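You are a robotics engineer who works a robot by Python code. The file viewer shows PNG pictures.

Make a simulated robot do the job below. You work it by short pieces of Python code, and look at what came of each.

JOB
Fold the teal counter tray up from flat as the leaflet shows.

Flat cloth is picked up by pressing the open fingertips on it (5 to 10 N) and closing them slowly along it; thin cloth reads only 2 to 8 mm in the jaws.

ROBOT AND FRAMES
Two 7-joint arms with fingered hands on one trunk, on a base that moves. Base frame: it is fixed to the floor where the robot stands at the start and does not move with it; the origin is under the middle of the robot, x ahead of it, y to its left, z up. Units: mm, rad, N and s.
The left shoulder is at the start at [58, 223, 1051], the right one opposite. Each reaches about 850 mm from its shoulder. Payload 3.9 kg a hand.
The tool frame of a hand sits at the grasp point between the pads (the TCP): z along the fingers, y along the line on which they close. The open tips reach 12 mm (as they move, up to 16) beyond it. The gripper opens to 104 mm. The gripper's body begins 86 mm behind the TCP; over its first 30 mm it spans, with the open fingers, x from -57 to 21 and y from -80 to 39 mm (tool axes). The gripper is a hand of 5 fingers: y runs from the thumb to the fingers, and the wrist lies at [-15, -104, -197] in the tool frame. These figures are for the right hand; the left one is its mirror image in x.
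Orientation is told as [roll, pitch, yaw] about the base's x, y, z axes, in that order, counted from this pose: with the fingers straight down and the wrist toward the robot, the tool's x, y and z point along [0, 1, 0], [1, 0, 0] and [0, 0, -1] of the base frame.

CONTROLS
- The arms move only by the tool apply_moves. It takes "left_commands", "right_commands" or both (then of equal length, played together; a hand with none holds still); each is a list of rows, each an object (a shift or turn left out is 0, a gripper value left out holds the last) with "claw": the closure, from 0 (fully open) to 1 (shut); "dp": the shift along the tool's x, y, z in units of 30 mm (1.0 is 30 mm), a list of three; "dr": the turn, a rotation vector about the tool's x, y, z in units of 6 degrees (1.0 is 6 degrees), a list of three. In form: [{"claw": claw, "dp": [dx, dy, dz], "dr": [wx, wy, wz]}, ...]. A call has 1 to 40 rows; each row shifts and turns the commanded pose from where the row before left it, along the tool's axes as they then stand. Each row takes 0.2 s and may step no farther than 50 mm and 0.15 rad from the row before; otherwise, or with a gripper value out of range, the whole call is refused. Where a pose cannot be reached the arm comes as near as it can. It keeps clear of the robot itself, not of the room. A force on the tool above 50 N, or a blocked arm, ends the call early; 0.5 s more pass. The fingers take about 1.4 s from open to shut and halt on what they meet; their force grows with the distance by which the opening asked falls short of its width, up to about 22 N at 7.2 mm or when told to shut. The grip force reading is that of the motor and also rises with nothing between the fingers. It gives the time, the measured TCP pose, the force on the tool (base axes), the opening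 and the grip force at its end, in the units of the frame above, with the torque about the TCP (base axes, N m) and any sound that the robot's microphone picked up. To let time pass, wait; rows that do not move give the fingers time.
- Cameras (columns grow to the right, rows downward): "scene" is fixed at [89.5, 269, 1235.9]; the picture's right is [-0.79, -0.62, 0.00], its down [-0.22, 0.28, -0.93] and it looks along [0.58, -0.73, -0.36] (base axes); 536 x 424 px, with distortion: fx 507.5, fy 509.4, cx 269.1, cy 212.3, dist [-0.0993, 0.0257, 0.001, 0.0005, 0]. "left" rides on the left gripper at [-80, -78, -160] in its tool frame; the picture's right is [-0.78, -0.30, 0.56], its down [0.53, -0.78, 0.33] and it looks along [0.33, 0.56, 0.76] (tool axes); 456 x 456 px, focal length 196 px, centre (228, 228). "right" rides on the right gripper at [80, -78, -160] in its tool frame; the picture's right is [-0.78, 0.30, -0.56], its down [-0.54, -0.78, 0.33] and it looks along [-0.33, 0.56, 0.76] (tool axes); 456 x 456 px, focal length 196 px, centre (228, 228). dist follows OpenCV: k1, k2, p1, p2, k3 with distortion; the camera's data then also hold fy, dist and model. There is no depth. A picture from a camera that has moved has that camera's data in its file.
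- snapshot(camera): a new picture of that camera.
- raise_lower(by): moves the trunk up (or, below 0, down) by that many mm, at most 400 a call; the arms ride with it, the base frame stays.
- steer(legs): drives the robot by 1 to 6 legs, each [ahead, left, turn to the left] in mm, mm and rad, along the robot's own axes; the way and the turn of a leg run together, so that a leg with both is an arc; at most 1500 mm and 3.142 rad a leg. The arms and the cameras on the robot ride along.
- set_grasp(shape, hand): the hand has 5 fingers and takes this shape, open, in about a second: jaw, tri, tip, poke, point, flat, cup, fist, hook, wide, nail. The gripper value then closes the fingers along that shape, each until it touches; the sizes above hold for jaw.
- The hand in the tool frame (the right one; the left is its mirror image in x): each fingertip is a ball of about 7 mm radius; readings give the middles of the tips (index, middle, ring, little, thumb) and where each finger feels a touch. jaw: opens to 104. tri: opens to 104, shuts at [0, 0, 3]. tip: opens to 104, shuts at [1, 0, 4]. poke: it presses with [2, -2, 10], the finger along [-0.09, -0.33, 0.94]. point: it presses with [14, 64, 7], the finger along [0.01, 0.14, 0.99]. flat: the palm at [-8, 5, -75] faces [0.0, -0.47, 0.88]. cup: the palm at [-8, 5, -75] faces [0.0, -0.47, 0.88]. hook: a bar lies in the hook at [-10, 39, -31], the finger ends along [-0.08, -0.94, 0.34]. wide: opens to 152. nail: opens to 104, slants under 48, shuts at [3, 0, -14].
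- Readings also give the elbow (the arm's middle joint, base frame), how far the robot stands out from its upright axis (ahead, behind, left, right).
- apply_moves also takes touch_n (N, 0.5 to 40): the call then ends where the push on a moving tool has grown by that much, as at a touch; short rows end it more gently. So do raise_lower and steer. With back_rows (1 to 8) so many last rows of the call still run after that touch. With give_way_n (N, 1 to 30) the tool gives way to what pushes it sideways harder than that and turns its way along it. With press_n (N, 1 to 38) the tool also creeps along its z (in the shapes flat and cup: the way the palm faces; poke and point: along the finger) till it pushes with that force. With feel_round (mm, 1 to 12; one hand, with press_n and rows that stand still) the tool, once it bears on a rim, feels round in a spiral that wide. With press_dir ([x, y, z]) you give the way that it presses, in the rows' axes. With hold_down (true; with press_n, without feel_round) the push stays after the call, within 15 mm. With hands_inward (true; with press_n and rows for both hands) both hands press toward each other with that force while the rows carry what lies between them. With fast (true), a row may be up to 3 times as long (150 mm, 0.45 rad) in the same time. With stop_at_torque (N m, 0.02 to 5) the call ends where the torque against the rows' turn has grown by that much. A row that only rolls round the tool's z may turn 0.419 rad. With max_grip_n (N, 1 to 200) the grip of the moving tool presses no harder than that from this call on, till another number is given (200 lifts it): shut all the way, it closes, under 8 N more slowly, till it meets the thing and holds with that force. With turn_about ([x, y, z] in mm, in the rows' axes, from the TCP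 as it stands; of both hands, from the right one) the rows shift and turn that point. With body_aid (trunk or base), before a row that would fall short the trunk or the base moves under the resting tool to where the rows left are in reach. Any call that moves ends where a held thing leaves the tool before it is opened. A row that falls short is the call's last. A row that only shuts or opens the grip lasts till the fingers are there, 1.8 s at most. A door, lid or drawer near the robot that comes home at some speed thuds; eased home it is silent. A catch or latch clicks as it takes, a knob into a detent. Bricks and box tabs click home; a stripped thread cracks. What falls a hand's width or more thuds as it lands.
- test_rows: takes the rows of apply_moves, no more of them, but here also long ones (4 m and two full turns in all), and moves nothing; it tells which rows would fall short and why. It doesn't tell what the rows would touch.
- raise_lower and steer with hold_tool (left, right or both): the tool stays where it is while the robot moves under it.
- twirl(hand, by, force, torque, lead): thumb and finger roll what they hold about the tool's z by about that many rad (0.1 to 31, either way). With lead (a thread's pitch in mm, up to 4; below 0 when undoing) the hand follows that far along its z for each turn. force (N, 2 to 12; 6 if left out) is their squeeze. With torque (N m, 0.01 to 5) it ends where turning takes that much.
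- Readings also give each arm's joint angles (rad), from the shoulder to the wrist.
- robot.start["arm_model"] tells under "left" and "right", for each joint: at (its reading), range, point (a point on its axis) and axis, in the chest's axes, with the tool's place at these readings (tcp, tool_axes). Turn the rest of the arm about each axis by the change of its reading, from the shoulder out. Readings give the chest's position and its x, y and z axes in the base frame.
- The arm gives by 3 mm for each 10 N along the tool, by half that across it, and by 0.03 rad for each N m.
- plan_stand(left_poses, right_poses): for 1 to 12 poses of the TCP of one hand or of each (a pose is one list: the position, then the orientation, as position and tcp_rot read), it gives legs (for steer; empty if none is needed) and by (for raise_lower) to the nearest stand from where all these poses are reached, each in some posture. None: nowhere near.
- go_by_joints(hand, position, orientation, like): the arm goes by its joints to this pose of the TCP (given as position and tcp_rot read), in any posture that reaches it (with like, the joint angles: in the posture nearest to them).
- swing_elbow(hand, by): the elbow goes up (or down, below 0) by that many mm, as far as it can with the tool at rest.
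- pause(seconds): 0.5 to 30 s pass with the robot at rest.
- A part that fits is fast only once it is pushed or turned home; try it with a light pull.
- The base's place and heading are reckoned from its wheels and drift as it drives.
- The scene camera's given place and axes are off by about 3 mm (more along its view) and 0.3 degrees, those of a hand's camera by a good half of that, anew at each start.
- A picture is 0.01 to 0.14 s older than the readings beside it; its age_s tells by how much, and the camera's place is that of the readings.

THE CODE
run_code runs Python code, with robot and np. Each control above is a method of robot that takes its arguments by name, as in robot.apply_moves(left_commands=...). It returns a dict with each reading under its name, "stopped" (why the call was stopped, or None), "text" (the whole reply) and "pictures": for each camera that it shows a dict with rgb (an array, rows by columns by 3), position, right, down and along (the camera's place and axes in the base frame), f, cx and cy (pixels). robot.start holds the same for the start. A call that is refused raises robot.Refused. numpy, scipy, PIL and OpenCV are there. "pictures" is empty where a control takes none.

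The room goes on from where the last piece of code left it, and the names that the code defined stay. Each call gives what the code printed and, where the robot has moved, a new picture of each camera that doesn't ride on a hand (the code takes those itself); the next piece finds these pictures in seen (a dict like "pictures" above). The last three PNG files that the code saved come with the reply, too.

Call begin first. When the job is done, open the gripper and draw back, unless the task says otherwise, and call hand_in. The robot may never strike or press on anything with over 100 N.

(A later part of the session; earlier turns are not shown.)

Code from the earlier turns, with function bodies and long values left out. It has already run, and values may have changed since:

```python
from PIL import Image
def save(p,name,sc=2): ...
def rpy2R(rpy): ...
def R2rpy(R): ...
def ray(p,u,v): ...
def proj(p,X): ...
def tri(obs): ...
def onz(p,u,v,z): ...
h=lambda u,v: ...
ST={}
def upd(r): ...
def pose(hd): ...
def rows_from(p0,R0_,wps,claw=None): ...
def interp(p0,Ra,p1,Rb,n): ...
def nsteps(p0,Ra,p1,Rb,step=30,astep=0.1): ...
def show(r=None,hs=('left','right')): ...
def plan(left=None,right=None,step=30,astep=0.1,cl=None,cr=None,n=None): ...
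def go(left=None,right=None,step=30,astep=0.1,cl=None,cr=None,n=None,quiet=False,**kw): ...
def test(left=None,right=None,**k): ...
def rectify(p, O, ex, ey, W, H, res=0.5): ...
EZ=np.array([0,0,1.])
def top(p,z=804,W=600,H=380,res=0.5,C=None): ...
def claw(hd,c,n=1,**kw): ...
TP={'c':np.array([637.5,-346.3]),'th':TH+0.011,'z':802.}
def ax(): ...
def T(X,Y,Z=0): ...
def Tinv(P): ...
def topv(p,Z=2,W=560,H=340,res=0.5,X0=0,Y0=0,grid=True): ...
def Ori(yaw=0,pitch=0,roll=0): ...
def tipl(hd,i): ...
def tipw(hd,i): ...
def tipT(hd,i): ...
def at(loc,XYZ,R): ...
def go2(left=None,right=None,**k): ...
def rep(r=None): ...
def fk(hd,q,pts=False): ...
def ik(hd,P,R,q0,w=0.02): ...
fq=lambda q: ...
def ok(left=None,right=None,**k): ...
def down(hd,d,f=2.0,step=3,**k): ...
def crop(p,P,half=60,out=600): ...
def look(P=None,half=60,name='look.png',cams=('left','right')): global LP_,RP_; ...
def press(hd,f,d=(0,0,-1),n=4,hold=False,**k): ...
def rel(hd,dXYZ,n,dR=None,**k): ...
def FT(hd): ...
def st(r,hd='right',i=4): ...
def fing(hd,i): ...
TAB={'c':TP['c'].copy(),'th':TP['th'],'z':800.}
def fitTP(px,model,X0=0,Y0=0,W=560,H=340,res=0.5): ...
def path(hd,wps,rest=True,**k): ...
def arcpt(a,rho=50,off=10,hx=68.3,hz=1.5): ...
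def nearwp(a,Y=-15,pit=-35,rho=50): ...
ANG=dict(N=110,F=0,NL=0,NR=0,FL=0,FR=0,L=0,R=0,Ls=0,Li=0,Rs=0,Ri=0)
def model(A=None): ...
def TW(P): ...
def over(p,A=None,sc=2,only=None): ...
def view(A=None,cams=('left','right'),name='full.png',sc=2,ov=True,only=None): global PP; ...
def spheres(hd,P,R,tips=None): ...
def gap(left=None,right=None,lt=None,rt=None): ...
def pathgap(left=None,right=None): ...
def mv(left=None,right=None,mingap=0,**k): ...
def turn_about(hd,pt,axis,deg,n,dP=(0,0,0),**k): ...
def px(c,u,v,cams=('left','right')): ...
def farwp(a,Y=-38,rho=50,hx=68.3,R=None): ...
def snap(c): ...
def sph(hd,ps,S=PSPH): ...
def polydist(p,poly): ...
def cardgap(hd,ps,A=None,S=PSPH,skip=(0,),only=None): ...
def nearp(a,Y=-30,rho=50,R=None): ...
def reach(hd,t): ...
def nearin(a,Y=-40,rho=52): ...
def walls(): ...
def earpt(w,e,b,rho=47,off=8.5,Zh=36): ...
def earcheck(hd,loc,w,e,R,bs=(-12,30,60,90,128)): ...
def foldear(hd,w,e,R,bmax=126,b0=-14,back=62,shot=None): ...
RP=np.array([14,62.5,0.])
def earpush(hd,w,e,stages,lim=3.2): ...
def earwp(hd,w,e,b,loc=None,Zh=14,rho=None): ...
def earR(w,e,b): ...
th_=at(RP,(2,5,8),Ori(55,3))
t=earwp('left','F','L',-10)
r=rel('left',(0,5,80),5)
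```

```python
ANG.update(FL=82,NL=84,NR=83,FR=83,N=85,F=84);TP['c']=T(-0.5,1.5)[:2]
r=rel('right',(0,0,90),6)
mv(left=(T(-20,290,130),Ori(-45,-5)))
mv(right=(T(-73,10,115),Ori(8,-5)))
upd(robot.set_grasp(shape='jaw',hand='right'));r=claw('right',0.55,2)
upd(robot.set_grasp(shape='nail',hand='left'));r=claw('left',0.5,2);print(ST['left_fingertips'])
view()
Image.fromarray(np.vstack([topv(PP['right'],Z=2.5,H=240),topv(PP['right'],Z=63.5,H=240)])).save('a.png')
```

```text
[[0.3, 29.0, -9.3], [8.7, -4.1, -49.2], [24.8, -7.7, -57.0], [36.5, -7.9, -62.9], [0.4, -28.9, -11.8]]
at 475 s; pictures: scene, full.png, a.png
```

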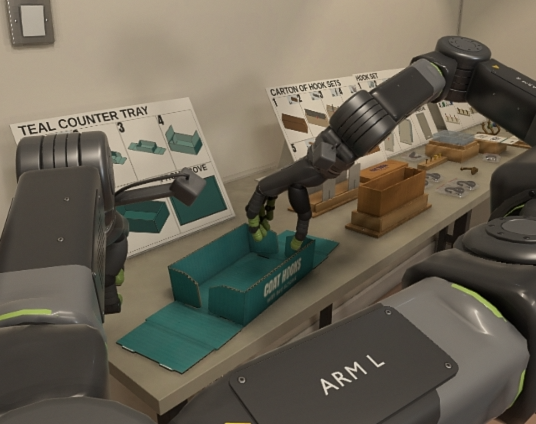

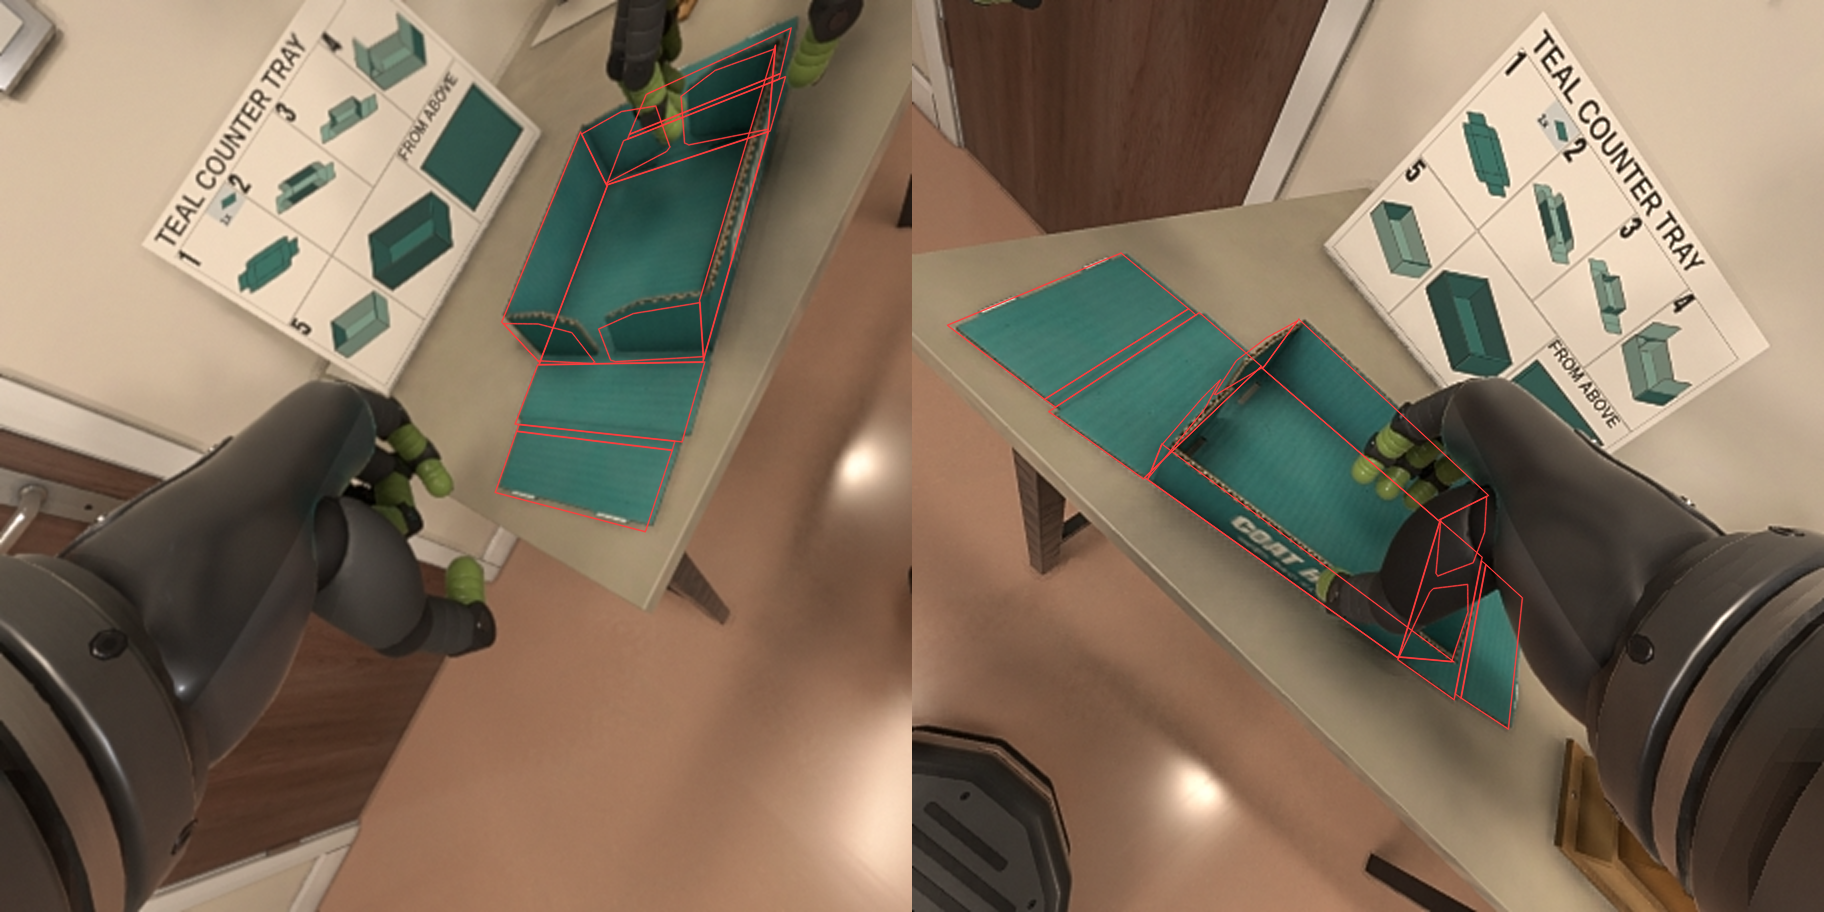

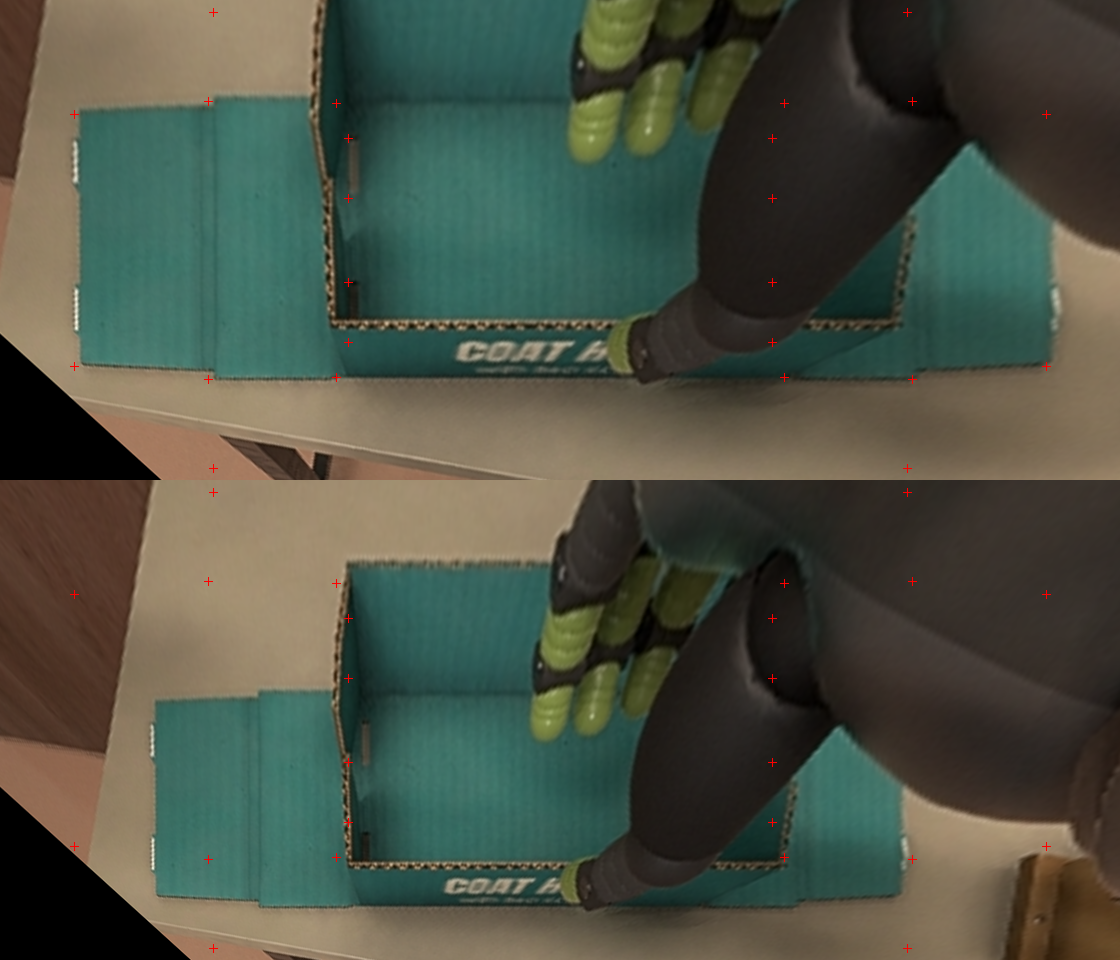

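```python
TP['c']=T(1,-3)[:2]
def TABinv(P):
    t=TAB['th'];d=np.array(P[:2])-TAB['c'];return np.array([d@[np.cos(t),np.sin(t)],d@[-np.sin(t),np.cos(t)]])
def TABp(X,Y):
    t=TAB['th'];return TAB['c']+X*np.array([np.cos(t),np.sin(t)])+Y*np.array([-np.sin(t),np.cos(t)])
print(TABinv(TP['c']))
r=mv(right=(T(-72,10,46),Ori(8,-4)),step=15)
r=claw('right',0.85,2,max_grip_n=16);r=claw('right',1.0,3);st(r,'right')
def carry(hd,Xt,Yt,dth_tab,n=8):
    P,R=pose(hd);dth=TAB['th']+np.radians(dth_tab)-TP['th'];c0=T(0,0,0);c1=np.r_[TABp(Xt,Yt),TP['z']]
    r=turn_about(hd,c0,EZ,np.degrees(dth),n,dP=c1-c0)
    TP['c']=c1[:2];TP['th']+=dth;return r
r=carry('right',-22,35,0);st(r,'right')
view()
Image.fromarray(np.vstack([topv(PP['right'],Z=2.5,H=240),topv(PP['left'],Z=2.5,H=240)])).save('a.png')
```

```text
[-37.3  24.4]
right tip [-80.   11.6  41.7] loc [ 1.3 -7.6  2.9] F [ 0.3 -0.2 -0.1] touch [[6.7, 2.6, 4.0], [-9.3, -0.4, 3.2], [-26.2, -2.7, -0.5], None, [-0.3, -2.5, 1.8]]
right tip [-78.8  10.7  41.9] loc [ 1.3 -7.6  2.9] F [ 0.4  0.2 -0.3] touch [[4.0, 2.0, 3.8], [-9.8, -0.4, 3.4], [-26.0, -3.2, 0.3], None, [0.6, -2.3, 1.6]]
at 482 s; pictures: scene, full.png, a.png
```

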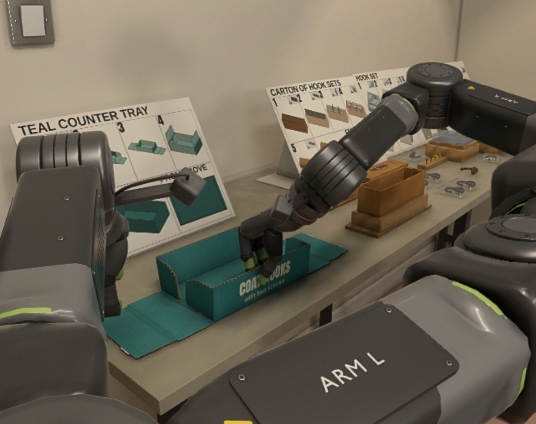

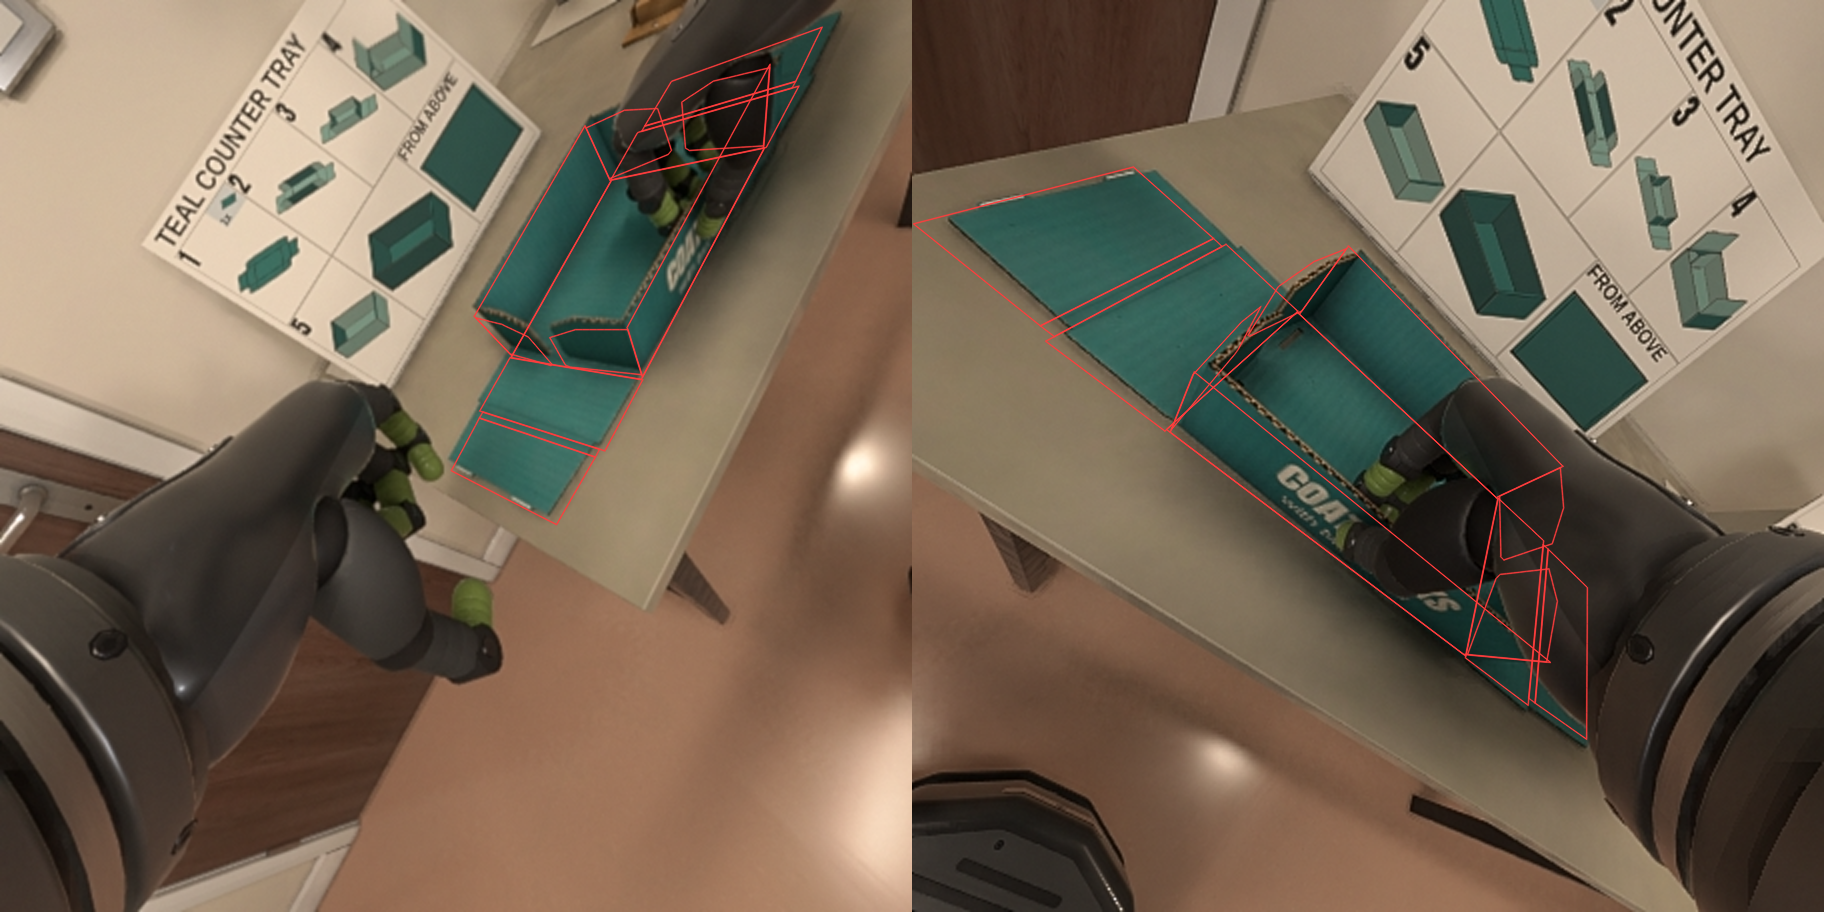

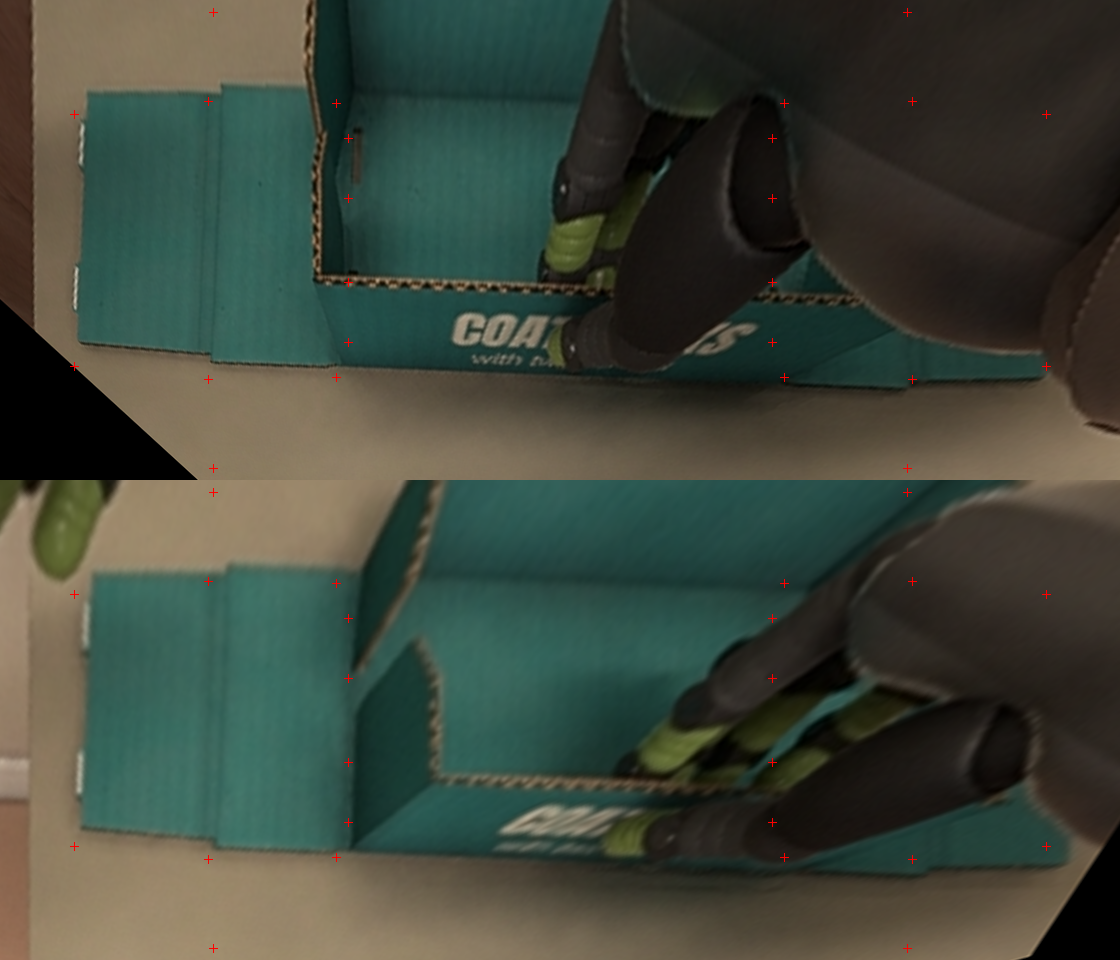

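```python
fitTP([(88,92),(78,343),(221,85),(211,362),(1040,379)],[(63,243),(-63,243),(69.5,176),(-69.5,176),(-63,-243)],H=240)
print(TABinv(TP['c']))
r=carry('right',-22,88,0);st(r,'right')
r=claw('right',0.65,3,max_grip_n=200)
r=rel('right',(0,0,65),5)
upd(robot.set_grasp(shape='point',hand='right'))
mv(right=at(RP,(0,20,100),Ori(55,3)))
mv(right=at(tipl('right',0),(0,20,17),Ori(55,3)),step=15)
r=press('right',16,n=14,hold=True);st(r,'right',0)
view()
Image.fromarray(np.vstack([topv(PP['right'],Z=2.5,H=240,W=620),topv(PP['left'],Z=2.5,H=240,W=620)])).save('a.png')
```

```text
shift [ 2.  -3.2] rot deg -2.18 res [1.2 1.1 0.8 0.8 3.7]
[-20.   31.8]
right tip [-80.6  11.7  42.6] loc [ 0.4 -6.8  2.1] F [-0.6 -1.  -0.4] touch [[4.7, 1.6, 3.6], [-9.4, -1.3, 4.2], [-26.5, -4.3, 0.2], None, [-0.7, -1.9, 2.1]]
right tip [ 1.7 21.9  8.5] loc [14.  63.6 -2.2] F [-1.2 -3.1 15.9] touch [[13.6, 68.3, 3.5], None, None, None, None]
at 498 s; pictures: scene, full.png, a.png
```

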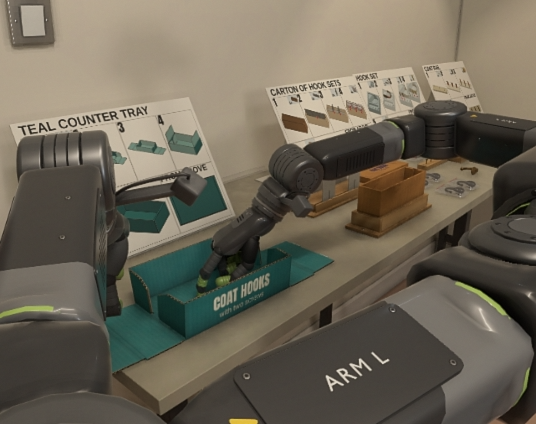

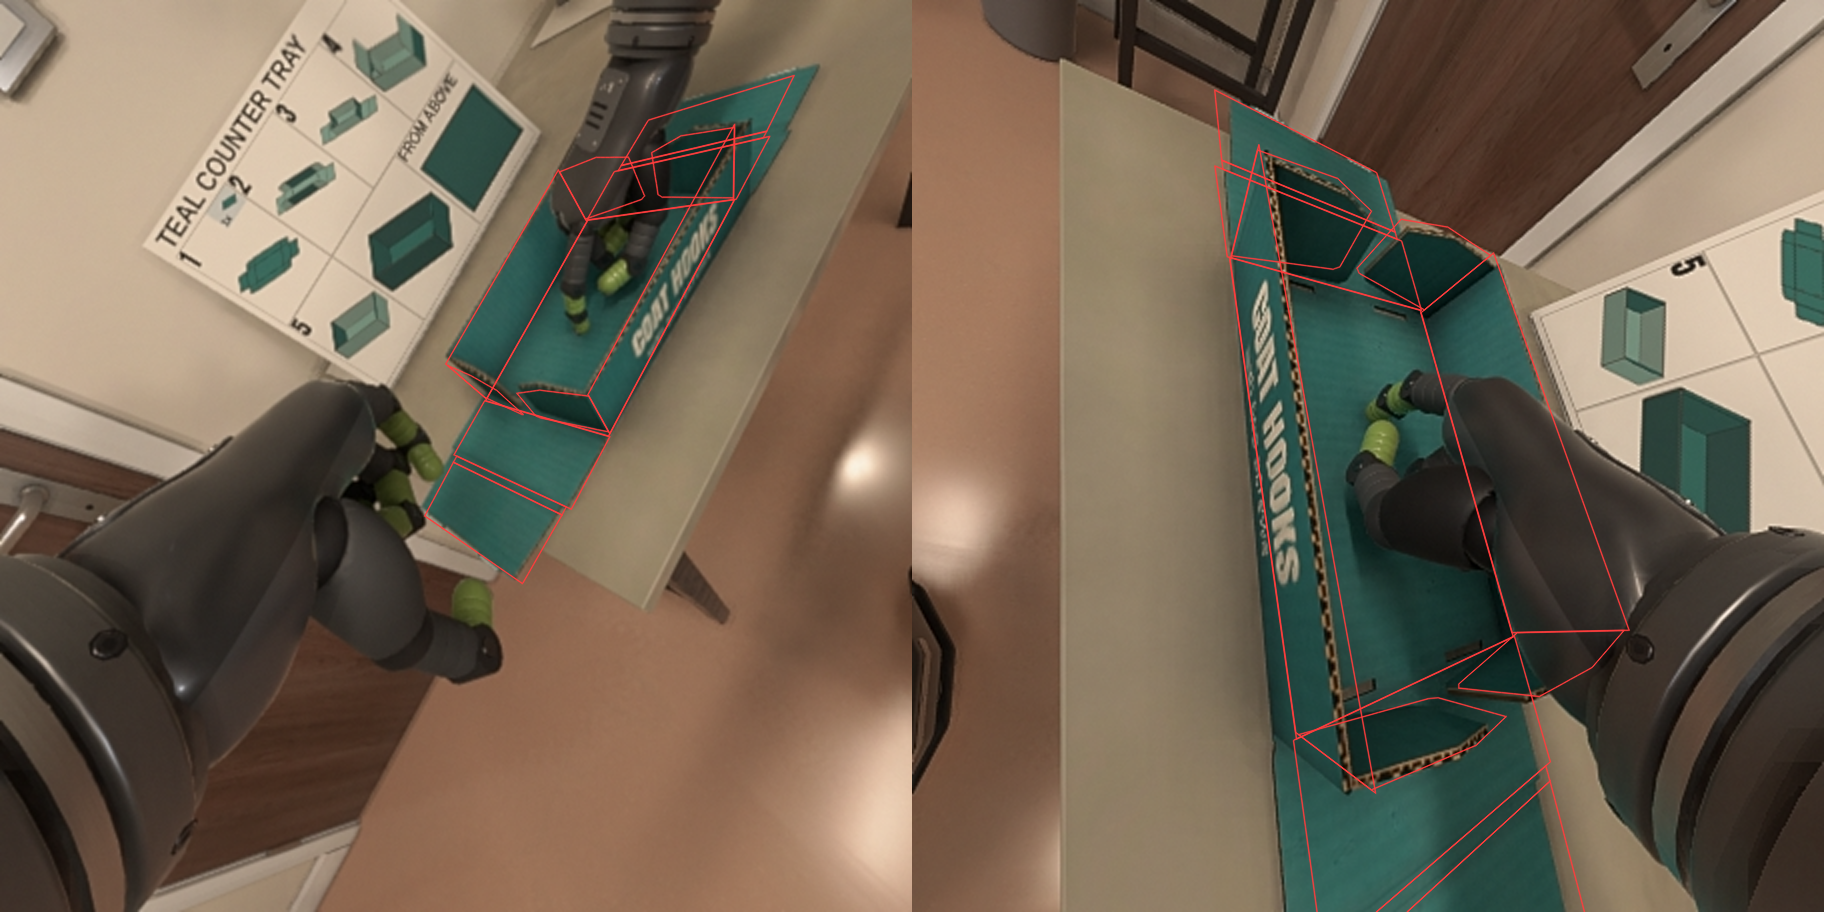

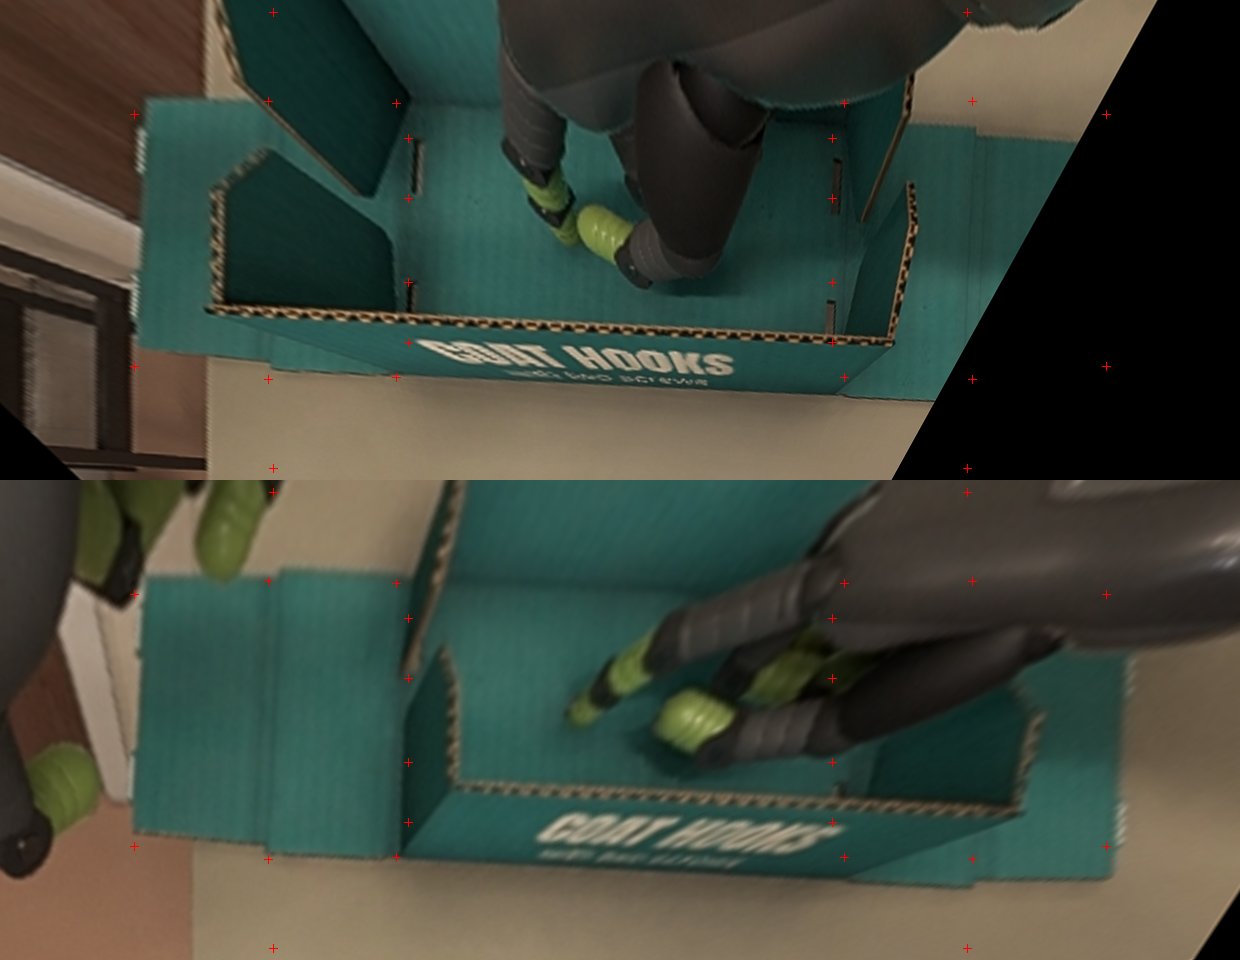

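```python
fitTP([(418,168),(837,186),(147,98),(137,349),(271,369)],[(36,106),(36,-106),(63,243),(-63,243),(-69.5,176)],H=240,W=620)
LT=tipl('left',4);print(LT,ST['left_fingertips'])
def endwp(hd,a,loc,R,X=-15,rho=116):
    u,z=arcpt(a,rho,10,112.2);return at(loc,(X,u*(1 if hd=='left' else -1),z),R)
RL=Ori(-60,-35)
for a in(0,45,90,100): t=endwp('left',a,LT,RL);print(a,reach('left',t),gap(t,None))
mv(left=at(LT,(-20,268,50),RL));LT=tipl('left',4)
mv(left=at(LT,(-20,268,-14),RL),step=12)
r=go(left=at(LT,(-15,228,-14),RL),step=6,touch_n=3,quiet=True);st(r,'left')
if not r.get('stopped'):
    for a0,a1 in((0,10),(13,25),(29,45)):
        r=path('left',[endwp('left',a,LT,RL) for a in np.linspace(a0,a1,6)]);print(a1,end=' ');st(r,'left')
view(dict(L=40,Ls=5,Li=5),cams=('left','right'))
```

```text
shift [-3.8 -3.2] rot deg -2.71 res [1.2 2.3 0.3 1.2 1.4]
[  0.2 -33.9 -11.7] [[-0.6, 32.9, -10.8], [8.7, -3.5, -47.0], [24.7, -7.8, -55.1], [36.8, -7.3, -61.1], [0.2, -33.9, -11.7]]
0 ([0.86, 1.04, -0.72, 1.33, 2.39, -0.98, -1.41], np.float64(0.001)) (np.float64(138.2), 11, 11)
45 ([1.06, 1.12, -0.82, 1.5, 2.37, -0.91, -1.18], np.float64(0.001)) (np.float64(118.2), 11, 0)
90 ([1.2, 1.07, -0.92, 1.68, 2.18, -0.76, -0.88], np.float64(0.001)) (np.float64(63.4), 11, 4)
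100 ([1.22, 1.04, -0.95, 1.71, 2.13, -0.72, -0.82], np.float64(0.001)) (np.float64(44.8), 11, 4)
left tip [-13.5 229.1 -13.8] loc [  0.2 -33.9 -11.7] F [-0.8  1.8  0.4] touch [None, None, None, None, [0.3, -42.1, -36.8]]
10 left tip [-17.7 225.9  11.8] loc [ -1.5 -33.9 -11.7] F [ 0.3  0.8 -0.3] touch [None, None, None, None, [-0.1, -41.8, -35.0]]
25 left tip [-17.6 221.2  43. ] loc [ -1.7 -33.8 -12.6] F [ 0.9  1.4 -0.7] touch [None, None, None, None, [-4.2, -28.0, -14.6]]
45 left tip [-14.6 199.6  77.8] loc [ -2.  -33.  -13.5] F [-0.5  1.5 -2.1] touch [None, None, None, None, [-5.0, -27.5, -12.9]]
at 510 s; pictures: scene, full.png
```

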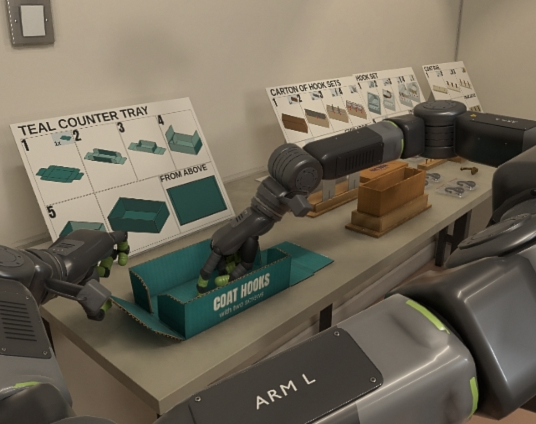

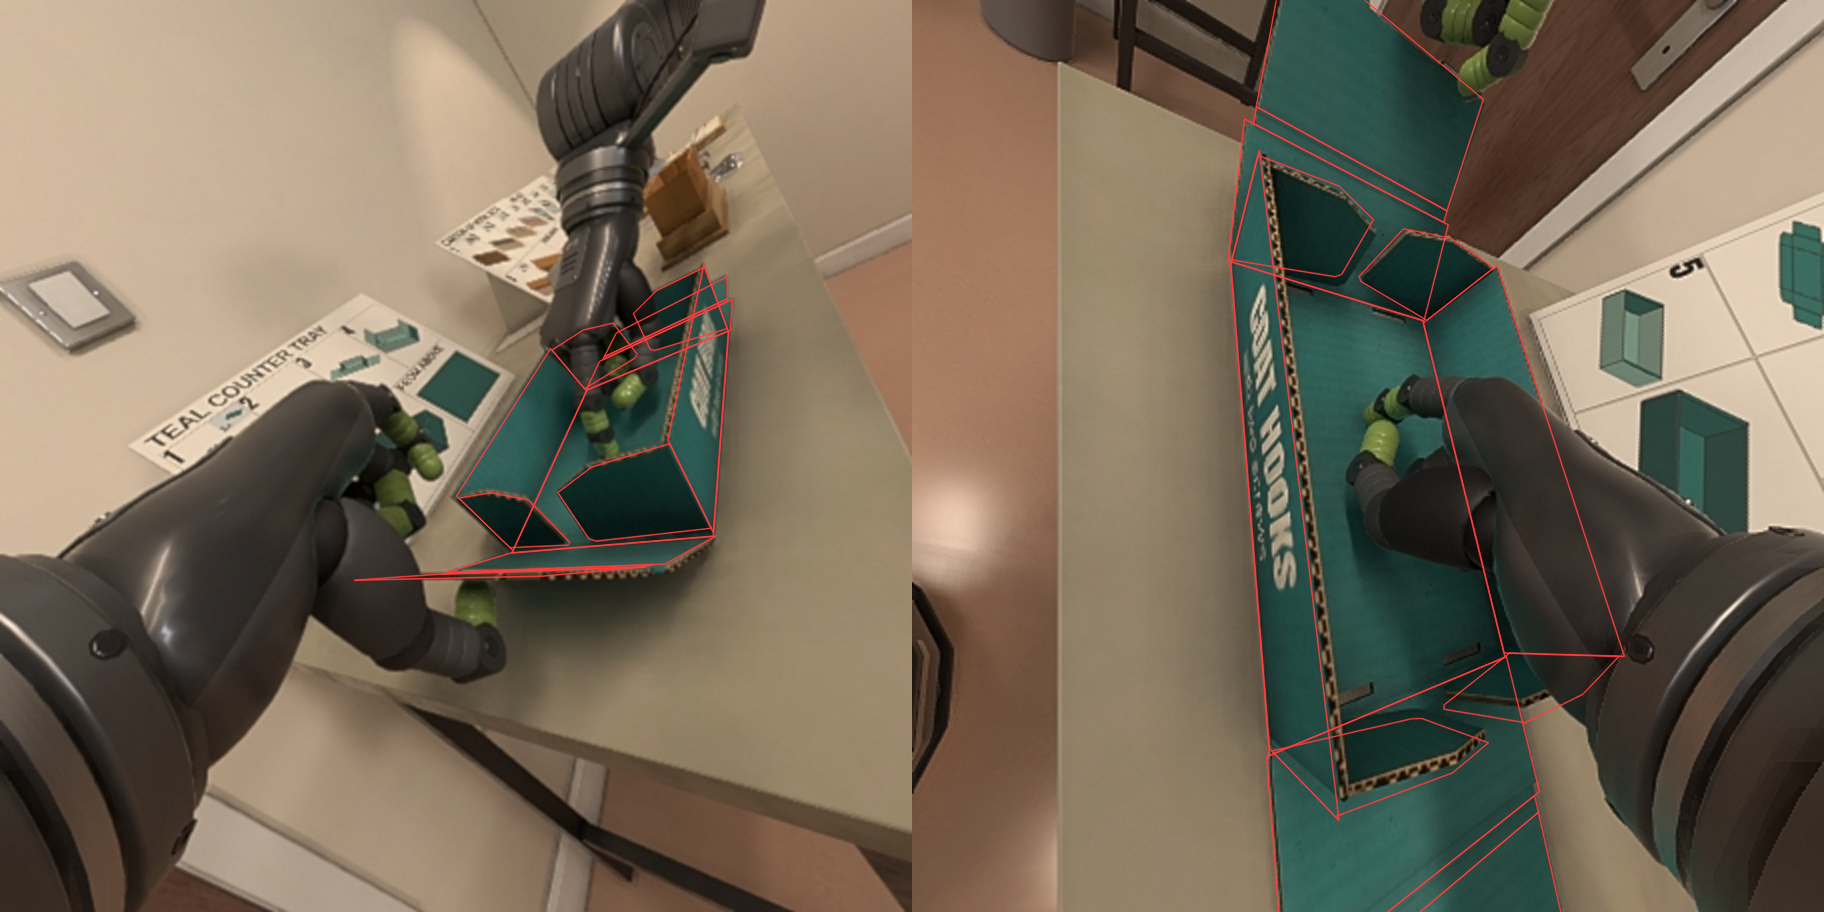

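```python
for a0,a1 in((48,65),(68,82),(85,95)):
    r=path('left',[endwp('left',a,LT,RL,rho=115) for a in np.linspace(a0,a1,6)]);print(a1,end=' ');st(r,'left');print('     R',FT('right'),tipT('right',0))
view(dict(L=88,Ls=8,Li=8),cams=('left','right'))
```

```text
65 left tip [-17.7 170.3 100.6] loc [ -1.9 -34.9 -10.6] F [-1.   1.   0.6] touch [None, None, None, None, [-7.2, -29.6, -6.4]]
     R [ 0.  -1.1 16.6] [ 4.8 24.7  9.2]
82 left tip [-16.8 137.3 112.4] loc [ -1.6 -34.8 -11.5] F [-1.4  0.5  0.4] touch [None, None, None, None, [-9.2, -30.7, -5.2]]
     R [-0.4 -1.4 15.8] [ 3.9 26.5  9. ]
95 left tip [-17.3 111.7 116.2] loc [ -1.6 -34.8 -11.5] F [0.3 1.2 0.1] touch [None, None, None, None, [-8.6, -30.5, -3.6]]
     R [-0.7 -1.9 15.9] [ 3.8 26.4  9.1]
at 517 s; pictures: scene, full.png
```

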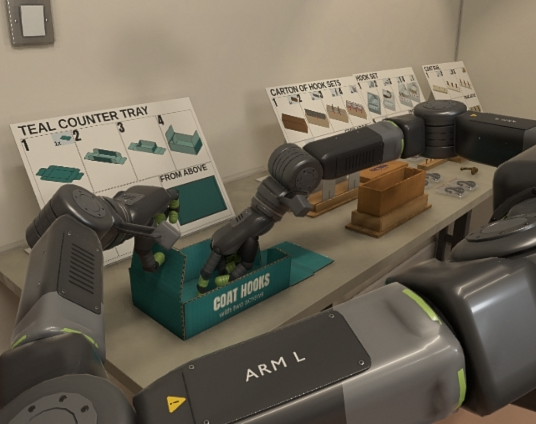

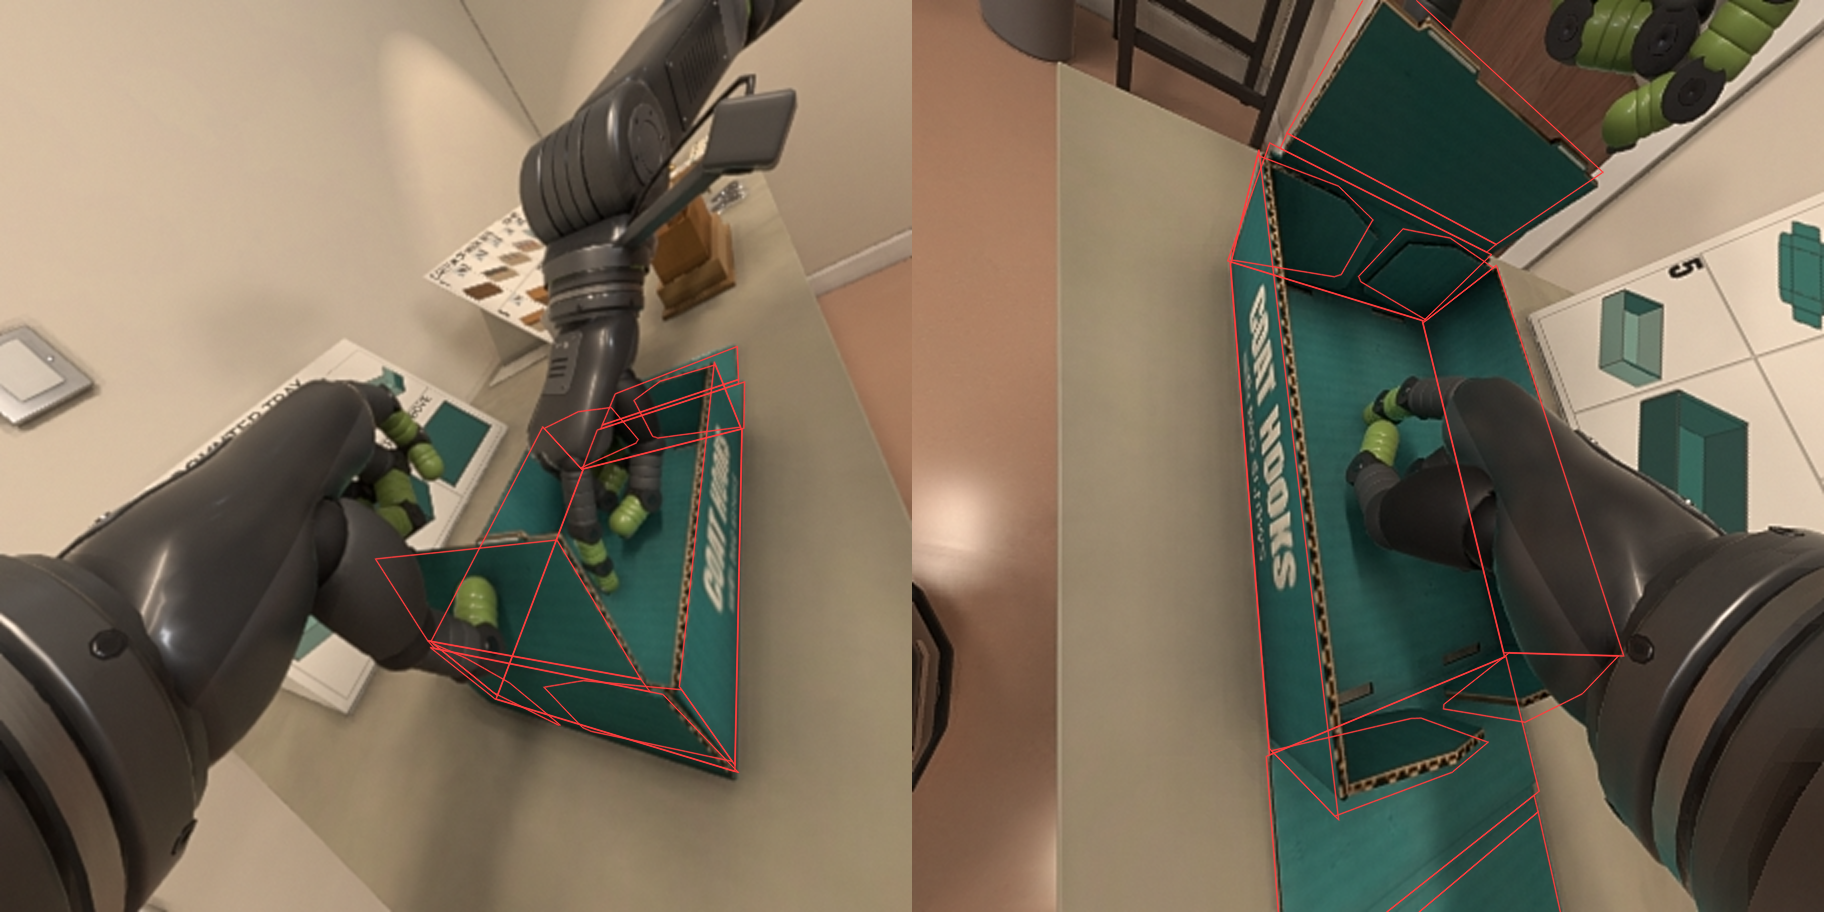

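```python
def flappt(w,s1,s2,s=46,off=10):
    rad=np.radians;u=112.2+63.8*np.cos(rad(w));z=1.5+63.8*np.sin(rad(w));a=w+s1
    u+=7*np.cos(rad(a));z+=7*np.sin(rad(a));a+=s2
    return u+s*np.cos(rad(a))+off*np.sin(rad(a)),z+s*np.sin(rad(a))-off*np.cos(rad(a))
def flapwp(hd,w,t,loc,R,X=-15,s=46,off=10):
    u,z=flappt(w,t/2,t/2,s,off);return at(loc,(X,u*(1 if hd=='left' else -1),z),R)
print(gap(flapwp('left',90,45,LT,RL),None))
r=path('left',[flapwp('left',90,t,LT,RL) for t in np.linspace(18,42,6)]);st(r,'left')
view(dict(L=90,Ls=21,Li=21),cams=('left','right','scene'),name='a.png')
r=path('left',[endwp('left',a,LT,RL,rho=114) for a in np.linspace(100,45,14)]);st(r,'left')
view(dict(L=55,Ls=5,Li=5),cams=('left','right'))
```

```text
(np.float64(23.8), 11, 4)
left tip [-17.2  86.  115.9] loc [ -2.2 -33.8 -13.5] F [-0.3  2.2  1.5] touch [None, None, None, None, [-8.4, -30.6, -4.7]]
left tip [-17.2 199.1  76.4] loc [ -1.  -33.9 -12.7] F [0.5 0.3 2. ] touch [None, [8.9, 28.9, -22.6], None, None, None]
at 523 s; pictures: scene, full.png
```

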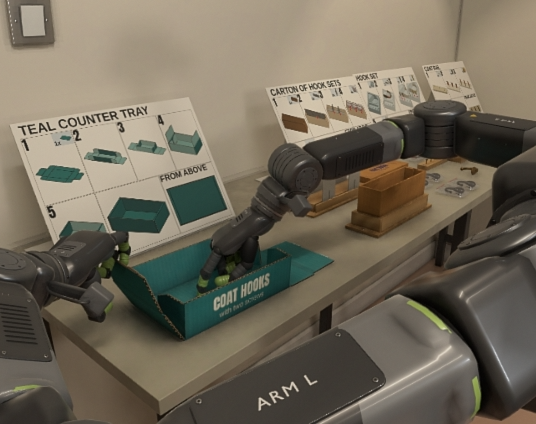

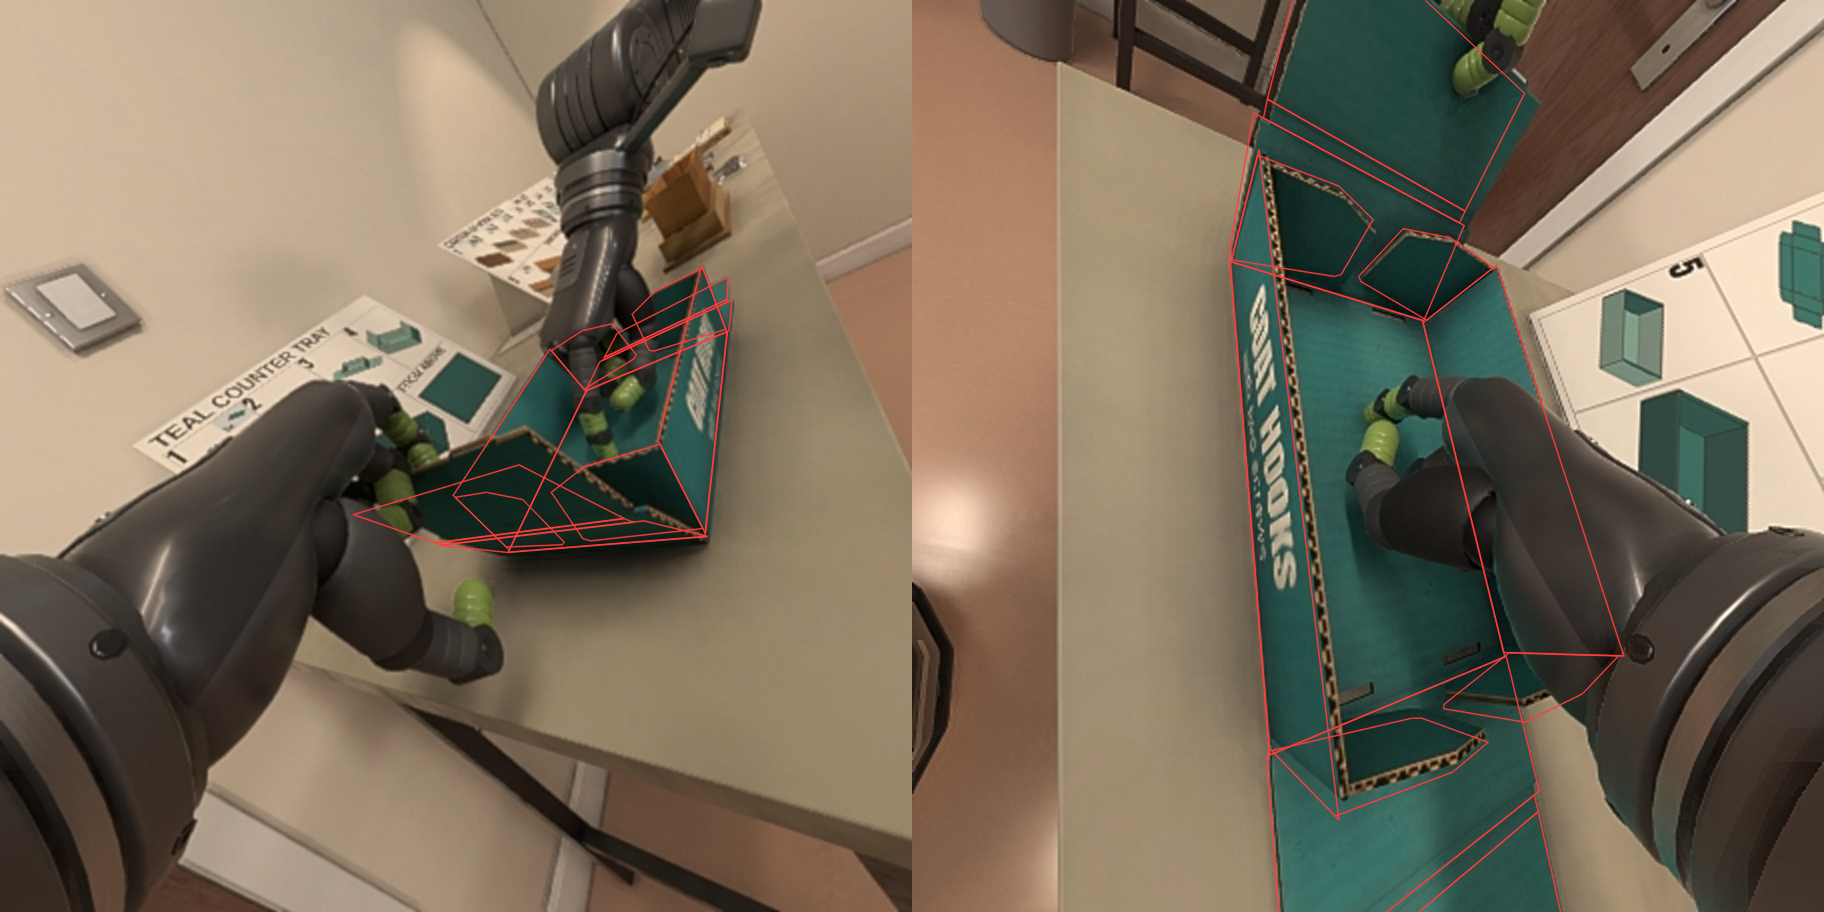

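```python
r=rel('left',(0,-6,22),3,rest=1);st(r,'left')
r=rel('left',(0,10,45),4,rest=1);st(r,'left')
mv(left=(T(-40,270,170),Ori(-45,-5)))
view(dict(L=62,Ls=5,Li=5),cams=('left','right','scene'))
```

```text
left tip [-16.7 192.6  96.5] loc [ -1.  -33.9 -12.7] F [-0.3  0.4 -0.3] touch None
left tip [-18.7 202.1 141. ] loc [ -1.  -33.9 -12.7] F [-0.5 -1.   0.8] touch None
at 528 s; pictures: scene
```

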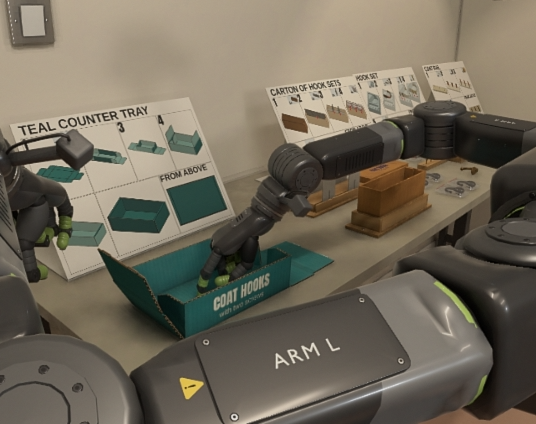

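```python
view(dict(L=62,Ls=4,Li=4),cams=('left','right'))
view(dict(L=62,Ls=4,Li=4),cams=('scene',),name='a.png',sc=3)
```

```text
at 528 s; pictures: full.png, a.png
```

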